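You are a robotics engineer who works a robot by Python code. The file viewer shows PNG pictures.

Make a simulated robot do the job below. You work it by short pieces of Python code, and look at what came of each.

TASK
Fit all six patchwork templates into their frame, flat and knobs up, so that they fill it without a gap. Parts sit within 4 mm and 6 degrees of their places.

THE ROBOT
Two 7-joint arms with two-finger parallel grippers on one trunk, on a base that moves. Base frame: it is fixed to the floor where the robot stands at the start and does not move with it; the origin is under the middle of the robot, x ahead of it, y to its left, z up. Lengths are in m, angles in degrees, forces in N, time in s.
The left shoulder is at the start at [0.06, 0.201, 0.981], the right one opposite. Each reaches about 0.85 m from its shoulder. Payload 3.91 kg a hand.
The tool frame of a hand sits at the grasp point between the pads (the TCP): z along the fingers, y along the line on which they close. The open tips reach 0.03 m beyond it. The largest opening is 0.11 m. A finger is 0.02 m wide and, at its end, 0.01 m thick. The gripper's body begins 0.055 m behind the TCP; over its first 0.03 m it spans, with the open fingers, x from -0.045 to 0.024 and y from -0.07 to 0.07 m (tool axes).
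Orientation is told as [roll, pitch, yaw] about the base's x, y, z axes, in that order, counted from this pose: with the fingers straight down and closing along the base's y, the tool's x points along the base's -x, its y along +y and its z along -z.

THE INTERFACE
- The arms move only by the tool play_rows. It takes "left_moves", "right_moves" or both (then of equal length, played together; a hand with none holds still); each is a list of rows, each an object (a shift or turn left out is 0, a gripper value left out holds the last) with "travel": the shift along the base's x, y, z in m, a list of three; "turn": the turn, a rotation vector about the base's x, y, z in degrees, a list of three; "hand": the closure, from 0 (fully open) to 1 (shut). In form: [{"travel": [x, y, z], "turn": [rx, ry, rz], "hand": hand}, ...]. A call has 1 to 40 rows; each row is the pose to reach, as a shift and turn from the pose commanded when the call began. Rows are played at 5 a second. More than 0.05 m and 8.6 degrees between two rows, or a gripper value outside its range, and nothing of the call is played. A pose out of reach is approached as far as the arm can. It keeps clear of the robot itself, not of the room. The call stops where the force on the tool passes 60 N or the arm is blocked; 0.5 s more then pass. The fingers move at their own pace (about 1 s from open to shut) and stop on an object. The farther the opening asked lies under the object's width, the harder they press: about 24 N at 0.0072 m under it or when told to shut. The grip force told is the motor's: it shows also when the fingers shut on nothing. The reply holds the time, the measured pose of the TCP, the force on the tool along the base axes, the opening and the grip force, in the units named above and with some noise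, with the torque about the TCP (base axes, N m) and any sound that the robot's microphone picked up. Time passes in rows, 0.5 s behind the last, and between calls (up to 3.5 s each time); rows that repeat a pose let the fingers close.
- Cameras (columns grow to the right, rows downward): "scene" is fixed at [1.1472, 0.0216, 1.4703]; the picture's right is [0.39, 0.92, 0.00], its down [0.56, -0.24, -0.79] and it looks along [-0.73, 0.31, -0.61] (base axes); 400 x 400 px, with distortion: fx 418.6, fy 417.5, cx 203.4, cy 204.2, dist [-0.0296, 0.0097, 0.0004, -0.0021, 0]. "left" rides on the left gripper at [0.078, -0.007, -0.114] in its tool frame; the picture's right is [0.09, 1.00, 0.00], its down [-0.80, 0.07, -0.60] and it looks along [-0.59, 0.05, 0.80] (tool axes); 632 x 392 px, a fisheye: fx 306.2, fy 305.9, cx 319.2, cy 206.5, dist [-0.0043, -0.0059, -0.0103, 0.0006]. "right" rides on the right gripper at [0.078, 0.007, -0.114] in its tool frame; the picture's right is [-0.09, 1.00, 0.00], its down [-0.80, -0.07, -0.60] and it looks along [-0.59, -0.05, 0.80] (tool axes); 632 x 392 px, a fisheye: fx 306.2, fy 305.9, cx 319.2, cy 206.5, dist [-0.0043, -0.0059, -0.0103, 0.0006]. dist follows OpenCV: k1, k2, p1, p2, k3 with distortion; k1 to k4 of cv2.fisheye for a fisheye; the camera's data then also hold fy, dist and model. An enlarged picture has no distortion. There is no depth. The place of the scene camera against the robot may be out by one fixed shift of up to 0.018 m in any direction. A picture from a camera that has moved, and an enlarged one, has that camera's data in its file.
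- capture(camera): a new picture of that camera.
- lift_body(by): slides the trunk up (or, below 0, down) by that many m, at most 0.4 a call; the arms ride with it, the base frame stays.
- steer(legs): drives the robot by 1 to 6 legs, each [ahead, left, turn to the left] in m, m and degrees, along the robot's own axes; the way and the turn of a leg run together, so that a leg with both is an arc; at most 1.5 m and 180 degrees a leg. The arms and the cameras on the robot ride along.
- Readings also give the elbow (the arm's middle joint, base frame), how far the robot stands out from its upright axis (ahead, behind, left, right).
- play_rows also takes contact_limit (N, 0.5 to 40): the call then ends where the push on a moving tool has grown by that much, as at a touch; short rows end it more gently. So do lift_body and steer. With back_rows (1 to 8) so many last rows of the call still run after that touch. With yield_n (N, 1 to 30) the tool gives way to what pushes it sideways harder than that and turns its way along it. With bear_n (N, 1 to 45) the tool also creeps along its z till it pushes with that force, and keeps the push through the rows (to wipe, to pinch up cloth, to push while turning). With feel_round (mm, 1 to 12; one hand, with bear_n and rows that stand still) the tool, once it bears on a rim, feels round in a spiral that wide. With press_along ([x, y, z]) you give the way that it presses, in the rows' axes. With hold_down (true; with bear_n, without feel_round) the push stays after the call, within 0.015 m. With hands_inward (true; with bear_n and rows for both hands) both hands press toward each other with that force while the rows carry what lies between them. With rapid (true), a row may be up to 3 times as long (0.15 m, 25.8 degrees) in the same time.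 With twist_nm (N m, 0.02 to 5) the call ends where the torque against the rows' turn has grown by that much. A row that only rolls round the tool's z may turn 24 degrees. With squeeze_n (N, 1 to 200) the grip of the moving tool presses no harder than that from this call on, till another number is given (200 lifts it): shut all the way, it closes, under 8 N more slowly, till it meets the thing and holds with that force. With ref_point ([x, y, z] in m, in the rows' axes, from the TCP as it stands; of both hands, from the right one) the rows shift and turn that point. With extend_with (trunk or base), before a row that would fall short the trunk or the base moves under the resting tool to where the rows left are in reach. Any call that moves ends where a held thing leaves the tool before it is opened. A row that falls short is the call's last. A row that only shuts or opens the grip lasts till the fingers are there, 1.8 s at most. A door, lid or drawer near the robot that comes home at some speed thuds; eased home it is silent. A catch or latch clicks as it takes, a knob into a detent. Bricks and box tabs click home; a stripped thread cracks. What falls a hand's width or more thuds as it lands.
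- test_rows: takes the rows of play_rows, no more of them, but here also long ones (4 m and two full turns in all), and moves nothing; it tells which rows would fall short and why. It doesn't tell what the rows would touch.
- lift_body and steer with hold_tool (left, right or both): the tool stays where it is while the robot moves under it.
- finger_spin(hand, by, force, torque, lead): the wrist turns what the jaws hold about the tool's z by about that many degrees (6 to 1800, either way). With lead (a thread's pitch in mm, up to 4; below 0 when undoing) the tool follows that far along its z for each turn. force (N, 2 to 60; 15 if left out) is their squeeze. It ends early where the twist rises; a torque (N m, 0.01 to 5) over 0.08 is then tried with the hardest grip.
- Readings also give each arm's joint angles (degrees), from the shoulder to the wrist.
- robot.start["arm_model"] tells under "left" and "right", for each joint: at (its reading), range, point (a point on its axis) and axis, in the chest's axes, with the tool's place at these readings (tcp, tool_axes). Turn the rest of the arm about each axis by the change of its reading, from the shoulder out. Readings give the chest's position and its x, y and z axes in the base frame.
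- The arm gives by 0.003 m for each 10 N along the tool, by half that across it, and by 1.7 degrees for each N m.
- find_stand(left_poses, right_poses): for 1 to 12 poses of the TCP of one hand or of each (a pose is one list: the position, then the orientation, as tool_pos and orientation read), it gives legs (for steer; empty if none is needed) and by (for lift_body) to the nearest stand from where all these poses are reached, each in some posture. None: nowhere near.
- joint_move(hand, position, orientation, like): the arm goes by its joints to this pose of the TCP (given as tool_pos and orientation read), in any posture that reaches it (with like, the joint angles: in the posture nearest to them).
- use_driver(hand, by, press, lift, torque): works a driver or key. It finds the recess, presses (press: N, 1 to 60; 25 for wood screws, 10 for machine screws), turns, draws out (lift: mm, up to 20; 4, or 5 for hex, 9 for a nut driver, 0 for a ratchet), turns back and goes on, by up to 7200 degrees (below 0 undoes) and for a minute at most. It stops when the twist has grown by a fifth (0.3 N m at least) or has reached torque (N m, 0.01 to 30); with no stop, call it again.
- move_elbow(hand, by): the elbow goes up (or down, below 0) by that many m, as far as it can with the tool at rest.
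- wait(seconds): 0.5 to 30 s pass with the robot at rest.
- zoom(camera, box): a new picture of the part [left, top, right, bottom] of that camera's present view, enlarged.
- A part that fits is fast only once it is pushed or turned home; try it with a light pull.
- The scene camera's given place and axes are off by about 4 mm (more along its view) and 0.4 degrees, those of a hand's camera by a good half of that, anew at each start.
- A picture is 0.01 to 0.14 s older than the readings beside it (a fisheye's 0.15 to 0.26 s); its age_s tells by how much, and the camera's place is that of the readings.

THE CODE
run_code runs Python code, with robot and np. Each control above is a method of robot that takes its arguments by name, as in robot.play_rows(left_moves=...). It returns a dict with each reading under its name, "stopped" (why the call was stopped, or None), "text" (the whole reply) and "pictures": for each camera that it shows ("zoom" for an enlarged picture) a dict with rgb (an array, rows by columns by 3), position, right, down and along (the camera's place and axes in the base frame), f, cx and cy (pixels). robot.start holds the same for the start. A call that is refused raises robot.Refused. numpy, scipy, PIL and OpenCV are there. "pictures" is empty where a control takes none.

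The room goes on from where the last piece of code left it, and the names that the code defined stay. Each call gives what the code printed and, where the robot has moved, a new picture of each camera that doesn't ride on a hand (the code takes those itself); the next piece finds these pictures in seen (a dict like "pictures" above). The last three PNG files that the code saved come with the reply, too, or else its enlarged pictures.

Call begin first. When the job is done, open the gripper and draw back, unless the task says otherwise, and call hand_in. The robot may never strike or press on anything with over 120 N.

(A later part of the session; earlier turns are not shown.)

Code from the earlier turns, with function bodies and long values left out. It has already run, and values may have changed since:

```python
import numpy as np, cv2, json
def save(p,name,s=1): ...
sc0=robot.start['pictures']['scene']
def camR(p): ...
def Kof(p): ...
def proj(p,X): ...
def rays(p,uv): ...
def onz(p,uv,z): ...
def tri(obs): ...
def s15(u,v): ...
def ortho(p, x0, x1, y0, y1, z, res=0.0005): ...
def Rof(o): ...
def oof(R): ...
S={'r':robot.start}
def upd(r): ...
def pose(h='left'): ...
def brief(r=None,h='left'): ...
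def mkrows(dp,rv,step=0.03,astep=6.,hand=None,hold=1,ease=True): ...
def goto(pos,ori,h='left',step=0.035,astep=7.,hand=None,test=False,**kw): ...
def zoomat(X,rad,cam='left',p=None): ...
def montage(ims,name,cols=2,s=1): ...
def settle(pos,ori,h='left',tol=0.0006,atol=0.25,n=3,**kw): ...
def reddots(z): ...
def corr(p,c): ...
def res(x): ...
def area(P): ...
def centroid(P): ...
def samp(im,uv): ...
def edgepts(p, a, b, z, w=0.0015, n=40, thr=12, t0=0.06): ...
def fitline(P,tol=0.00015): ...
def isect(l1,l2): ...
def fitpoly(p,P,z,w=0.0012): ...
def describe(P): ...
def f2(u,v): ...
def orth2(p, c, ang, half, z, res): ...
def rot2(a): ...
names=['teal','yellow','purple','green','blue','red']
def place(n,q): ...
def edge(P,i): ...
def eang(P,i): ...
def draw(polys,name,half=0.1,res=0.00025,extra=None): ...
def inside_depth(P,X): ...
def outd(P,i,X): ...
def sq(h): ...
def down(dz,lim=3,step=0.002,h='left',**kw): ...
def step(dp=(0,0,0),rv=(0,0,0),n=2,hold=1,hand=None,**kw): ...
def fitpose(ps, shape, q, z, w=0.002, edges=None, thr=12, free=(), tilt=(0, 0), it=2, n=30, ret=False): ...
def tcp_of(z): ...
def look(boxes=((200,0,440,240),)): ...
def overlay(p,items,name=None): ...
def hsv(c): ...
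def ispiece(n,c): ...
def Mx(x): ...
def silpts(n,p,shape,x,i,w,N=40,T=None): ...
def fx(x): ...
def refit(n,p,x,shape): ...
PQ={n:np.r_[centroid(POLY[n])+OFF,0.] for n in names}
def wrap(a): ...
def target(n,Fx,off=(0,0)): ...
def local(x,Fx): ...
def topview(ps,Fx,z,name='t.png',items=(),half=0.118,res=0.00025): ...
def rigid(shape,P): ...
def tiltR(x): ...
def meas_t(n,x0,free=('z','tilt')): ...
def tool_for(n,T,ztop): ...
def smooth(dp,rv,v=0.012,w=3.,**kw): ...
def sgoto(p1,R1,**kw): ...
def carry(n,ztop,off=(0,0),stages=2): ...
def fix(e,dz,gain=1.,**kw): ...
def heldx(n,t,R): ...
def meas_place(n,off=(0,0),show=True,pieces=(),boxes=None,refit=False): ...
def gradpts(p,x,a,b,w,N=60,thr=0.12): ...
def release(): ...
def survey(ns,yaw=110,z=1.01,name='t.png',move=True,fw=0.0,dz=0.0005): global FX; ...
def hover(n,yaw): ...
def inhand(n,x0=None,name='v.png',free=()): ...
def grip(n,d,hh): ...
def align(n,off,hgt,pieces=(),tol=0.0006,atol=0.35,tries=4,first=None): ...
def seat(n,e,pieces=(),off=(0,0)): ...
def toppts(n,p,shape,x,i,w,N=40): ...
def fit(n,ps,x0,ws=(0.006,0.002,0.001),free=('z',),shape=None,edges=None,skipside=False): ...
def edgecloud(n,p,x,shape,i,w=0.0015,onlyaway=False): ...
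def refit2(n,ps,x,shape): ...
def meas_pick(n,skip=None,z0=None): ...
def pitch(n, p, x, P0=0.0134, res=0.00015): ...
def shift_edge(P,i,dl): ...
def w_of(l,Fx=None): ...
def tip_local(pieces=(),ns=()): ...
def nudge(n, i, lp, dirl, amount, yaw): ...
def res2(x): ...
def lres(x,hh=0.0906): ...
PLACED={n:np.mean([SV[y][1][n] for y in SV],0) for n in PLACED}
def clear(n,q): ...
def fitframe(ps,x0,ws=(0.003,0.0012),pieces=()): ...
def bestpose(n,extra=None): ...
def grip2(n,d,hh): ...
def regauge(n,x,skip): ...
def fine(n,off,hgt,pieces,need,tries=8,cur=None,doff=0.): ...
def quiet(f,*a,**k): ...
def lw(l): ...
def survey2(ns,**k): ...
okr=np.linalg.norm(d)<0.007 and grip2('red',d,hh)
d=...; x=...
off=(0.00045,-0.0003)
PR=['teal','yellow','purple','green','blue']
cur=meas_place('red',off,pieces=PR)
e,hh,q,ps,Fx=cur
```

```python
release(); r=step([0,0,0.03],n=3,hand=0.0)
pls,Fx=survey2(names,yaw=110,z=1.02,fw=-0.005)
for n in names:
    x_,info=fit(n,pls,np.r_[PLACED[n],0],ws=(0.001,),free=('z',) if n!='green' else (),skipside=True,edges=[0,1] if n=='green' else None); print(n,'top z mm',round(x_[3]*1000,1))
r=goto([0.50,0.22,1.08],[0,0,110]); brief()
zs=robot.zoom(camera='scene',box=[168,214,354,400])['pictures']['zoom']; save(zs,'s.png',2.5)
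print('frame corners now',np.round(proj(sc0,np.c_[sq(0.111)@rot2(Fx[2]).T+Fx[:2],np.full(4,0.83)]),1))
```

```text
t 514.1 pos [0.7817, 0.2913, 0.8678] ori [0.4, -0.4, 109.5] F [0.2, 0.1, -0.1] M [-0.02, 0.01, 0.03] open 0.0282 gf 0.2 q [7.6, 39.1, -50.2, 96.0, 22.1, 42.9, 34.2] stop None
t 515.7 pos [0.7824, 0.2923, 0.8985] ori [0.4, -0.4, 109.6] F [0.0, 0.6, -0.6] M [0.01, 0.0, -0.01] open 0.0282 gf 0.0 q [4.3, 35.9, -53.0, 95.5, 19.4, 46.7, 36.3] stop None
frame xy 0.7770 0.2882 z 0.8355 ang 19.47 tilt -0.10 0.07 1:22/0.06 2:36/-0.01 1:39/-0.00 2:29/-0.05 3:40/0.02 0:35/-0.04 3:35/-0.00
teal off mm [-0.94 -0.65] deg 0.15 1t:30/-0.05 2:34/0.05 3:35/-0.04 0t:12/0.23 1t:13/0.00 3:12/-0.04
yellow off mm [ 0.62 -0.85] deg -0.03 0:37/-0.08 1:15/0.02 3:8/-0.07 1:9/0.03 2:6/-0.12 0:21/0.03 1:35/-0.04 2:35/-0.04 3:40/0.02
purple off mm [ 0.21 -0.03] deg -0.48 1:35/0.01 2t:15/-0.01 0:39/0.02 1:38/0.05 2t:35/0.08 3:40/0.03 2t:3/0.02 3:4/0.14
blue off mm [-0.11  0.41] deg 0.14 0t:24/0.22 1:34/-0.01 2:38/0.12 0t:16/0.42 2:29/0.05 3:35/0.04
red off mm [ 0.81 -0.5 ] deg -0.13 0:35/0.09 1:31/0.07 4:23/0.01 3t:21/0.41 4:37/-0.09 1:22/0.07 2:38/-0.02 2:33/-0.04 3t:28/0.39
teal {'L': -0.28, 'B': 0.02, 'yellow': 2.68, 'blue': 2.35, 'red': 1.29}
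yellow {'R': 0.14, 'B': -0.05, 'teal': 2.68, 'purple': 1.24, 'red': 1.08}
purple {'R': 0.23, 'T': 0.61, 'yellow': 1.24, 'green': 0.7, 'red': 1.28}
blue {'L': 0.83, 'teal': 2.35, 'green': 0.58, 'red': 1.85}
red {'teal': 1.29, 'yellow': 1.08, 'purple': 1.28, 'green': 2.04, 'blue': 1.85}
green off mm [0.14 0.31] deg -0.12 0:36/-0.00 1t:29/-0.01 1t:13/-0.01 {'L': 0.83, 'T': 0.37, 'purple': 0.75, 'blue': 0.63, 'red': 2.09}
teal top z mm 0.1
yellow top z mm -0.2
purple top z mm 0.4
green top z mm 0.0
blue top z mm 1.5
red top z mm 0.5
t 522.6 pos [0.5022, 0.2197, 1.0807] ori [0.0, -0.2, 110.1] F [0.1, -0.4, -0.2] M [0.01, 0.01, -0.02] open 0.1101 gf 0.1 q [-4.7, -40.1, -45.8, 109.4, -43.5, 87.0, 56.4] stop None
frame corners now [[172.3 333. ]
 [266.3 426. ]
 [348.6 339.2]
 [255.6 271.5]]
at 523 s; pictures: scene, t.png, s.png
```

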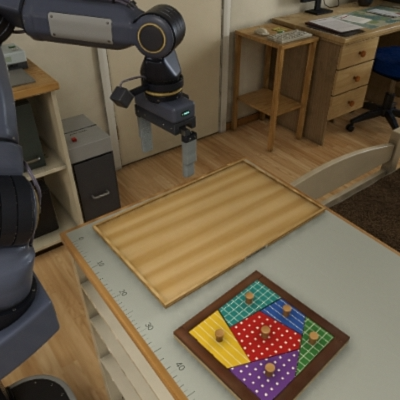

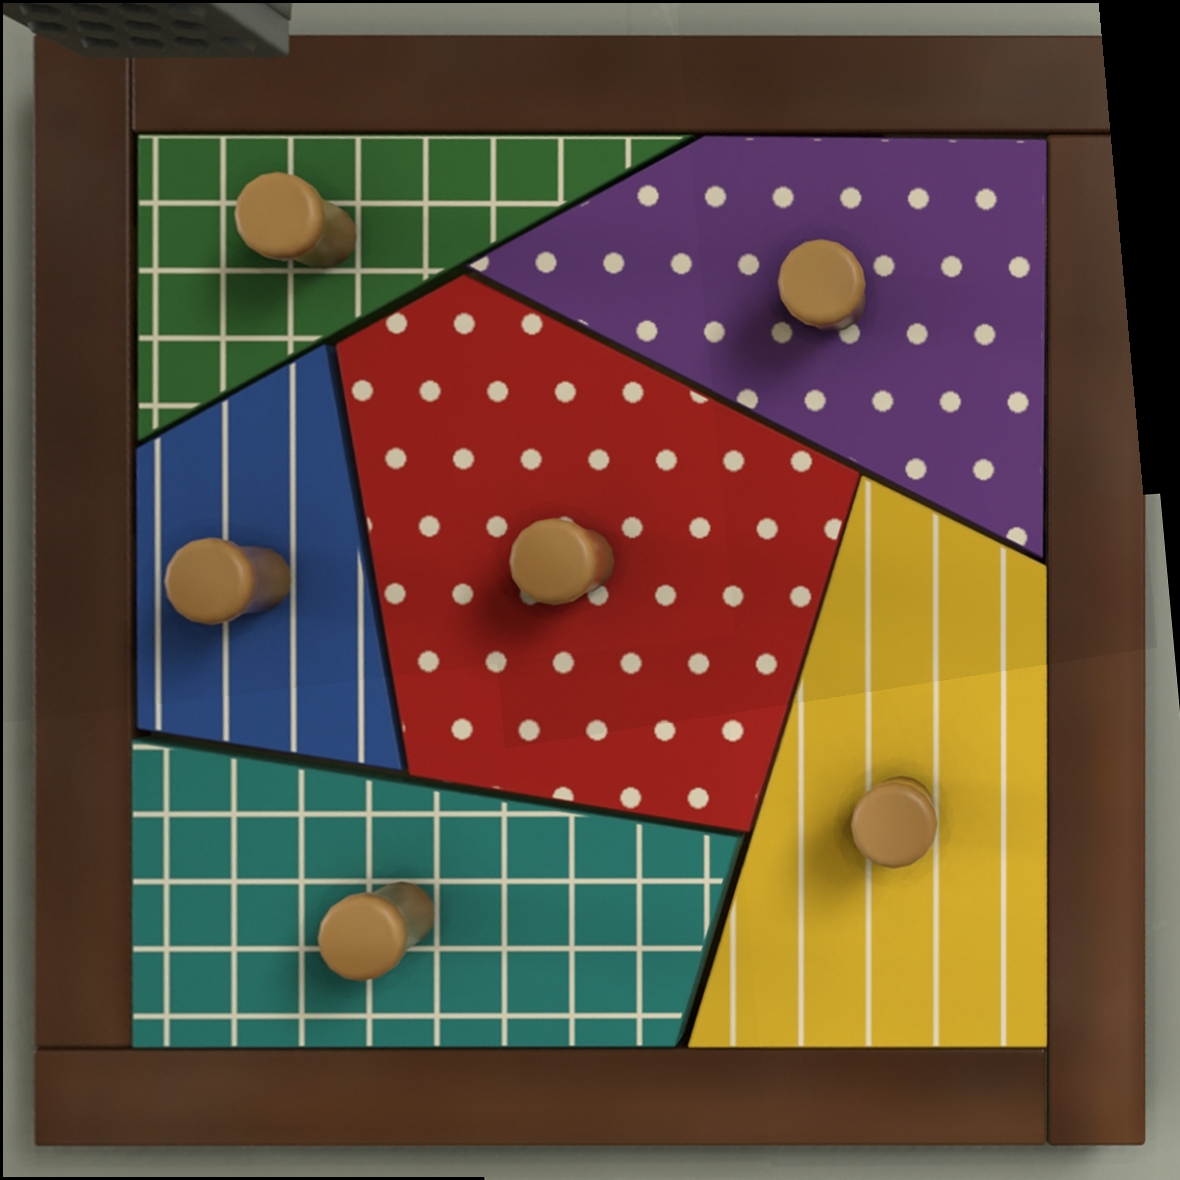

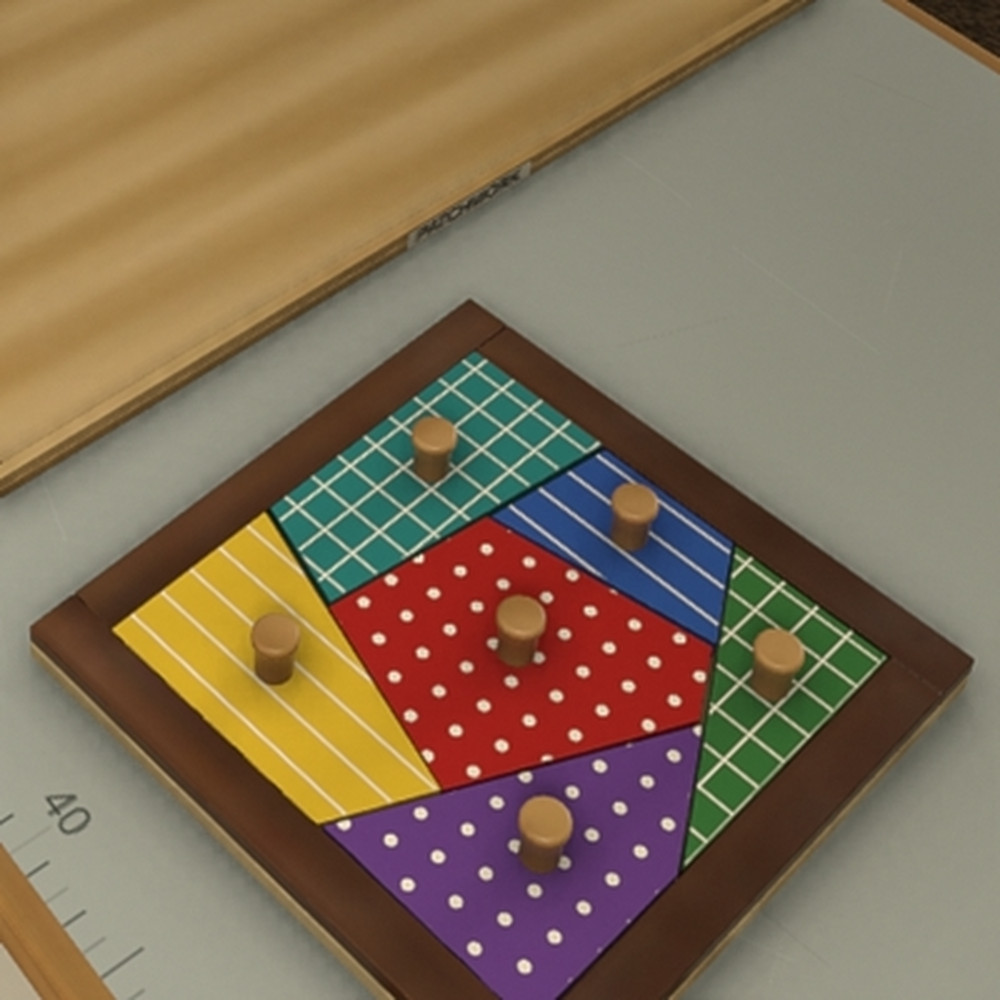

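Request:
hand_in()

```text
Handed in.
```

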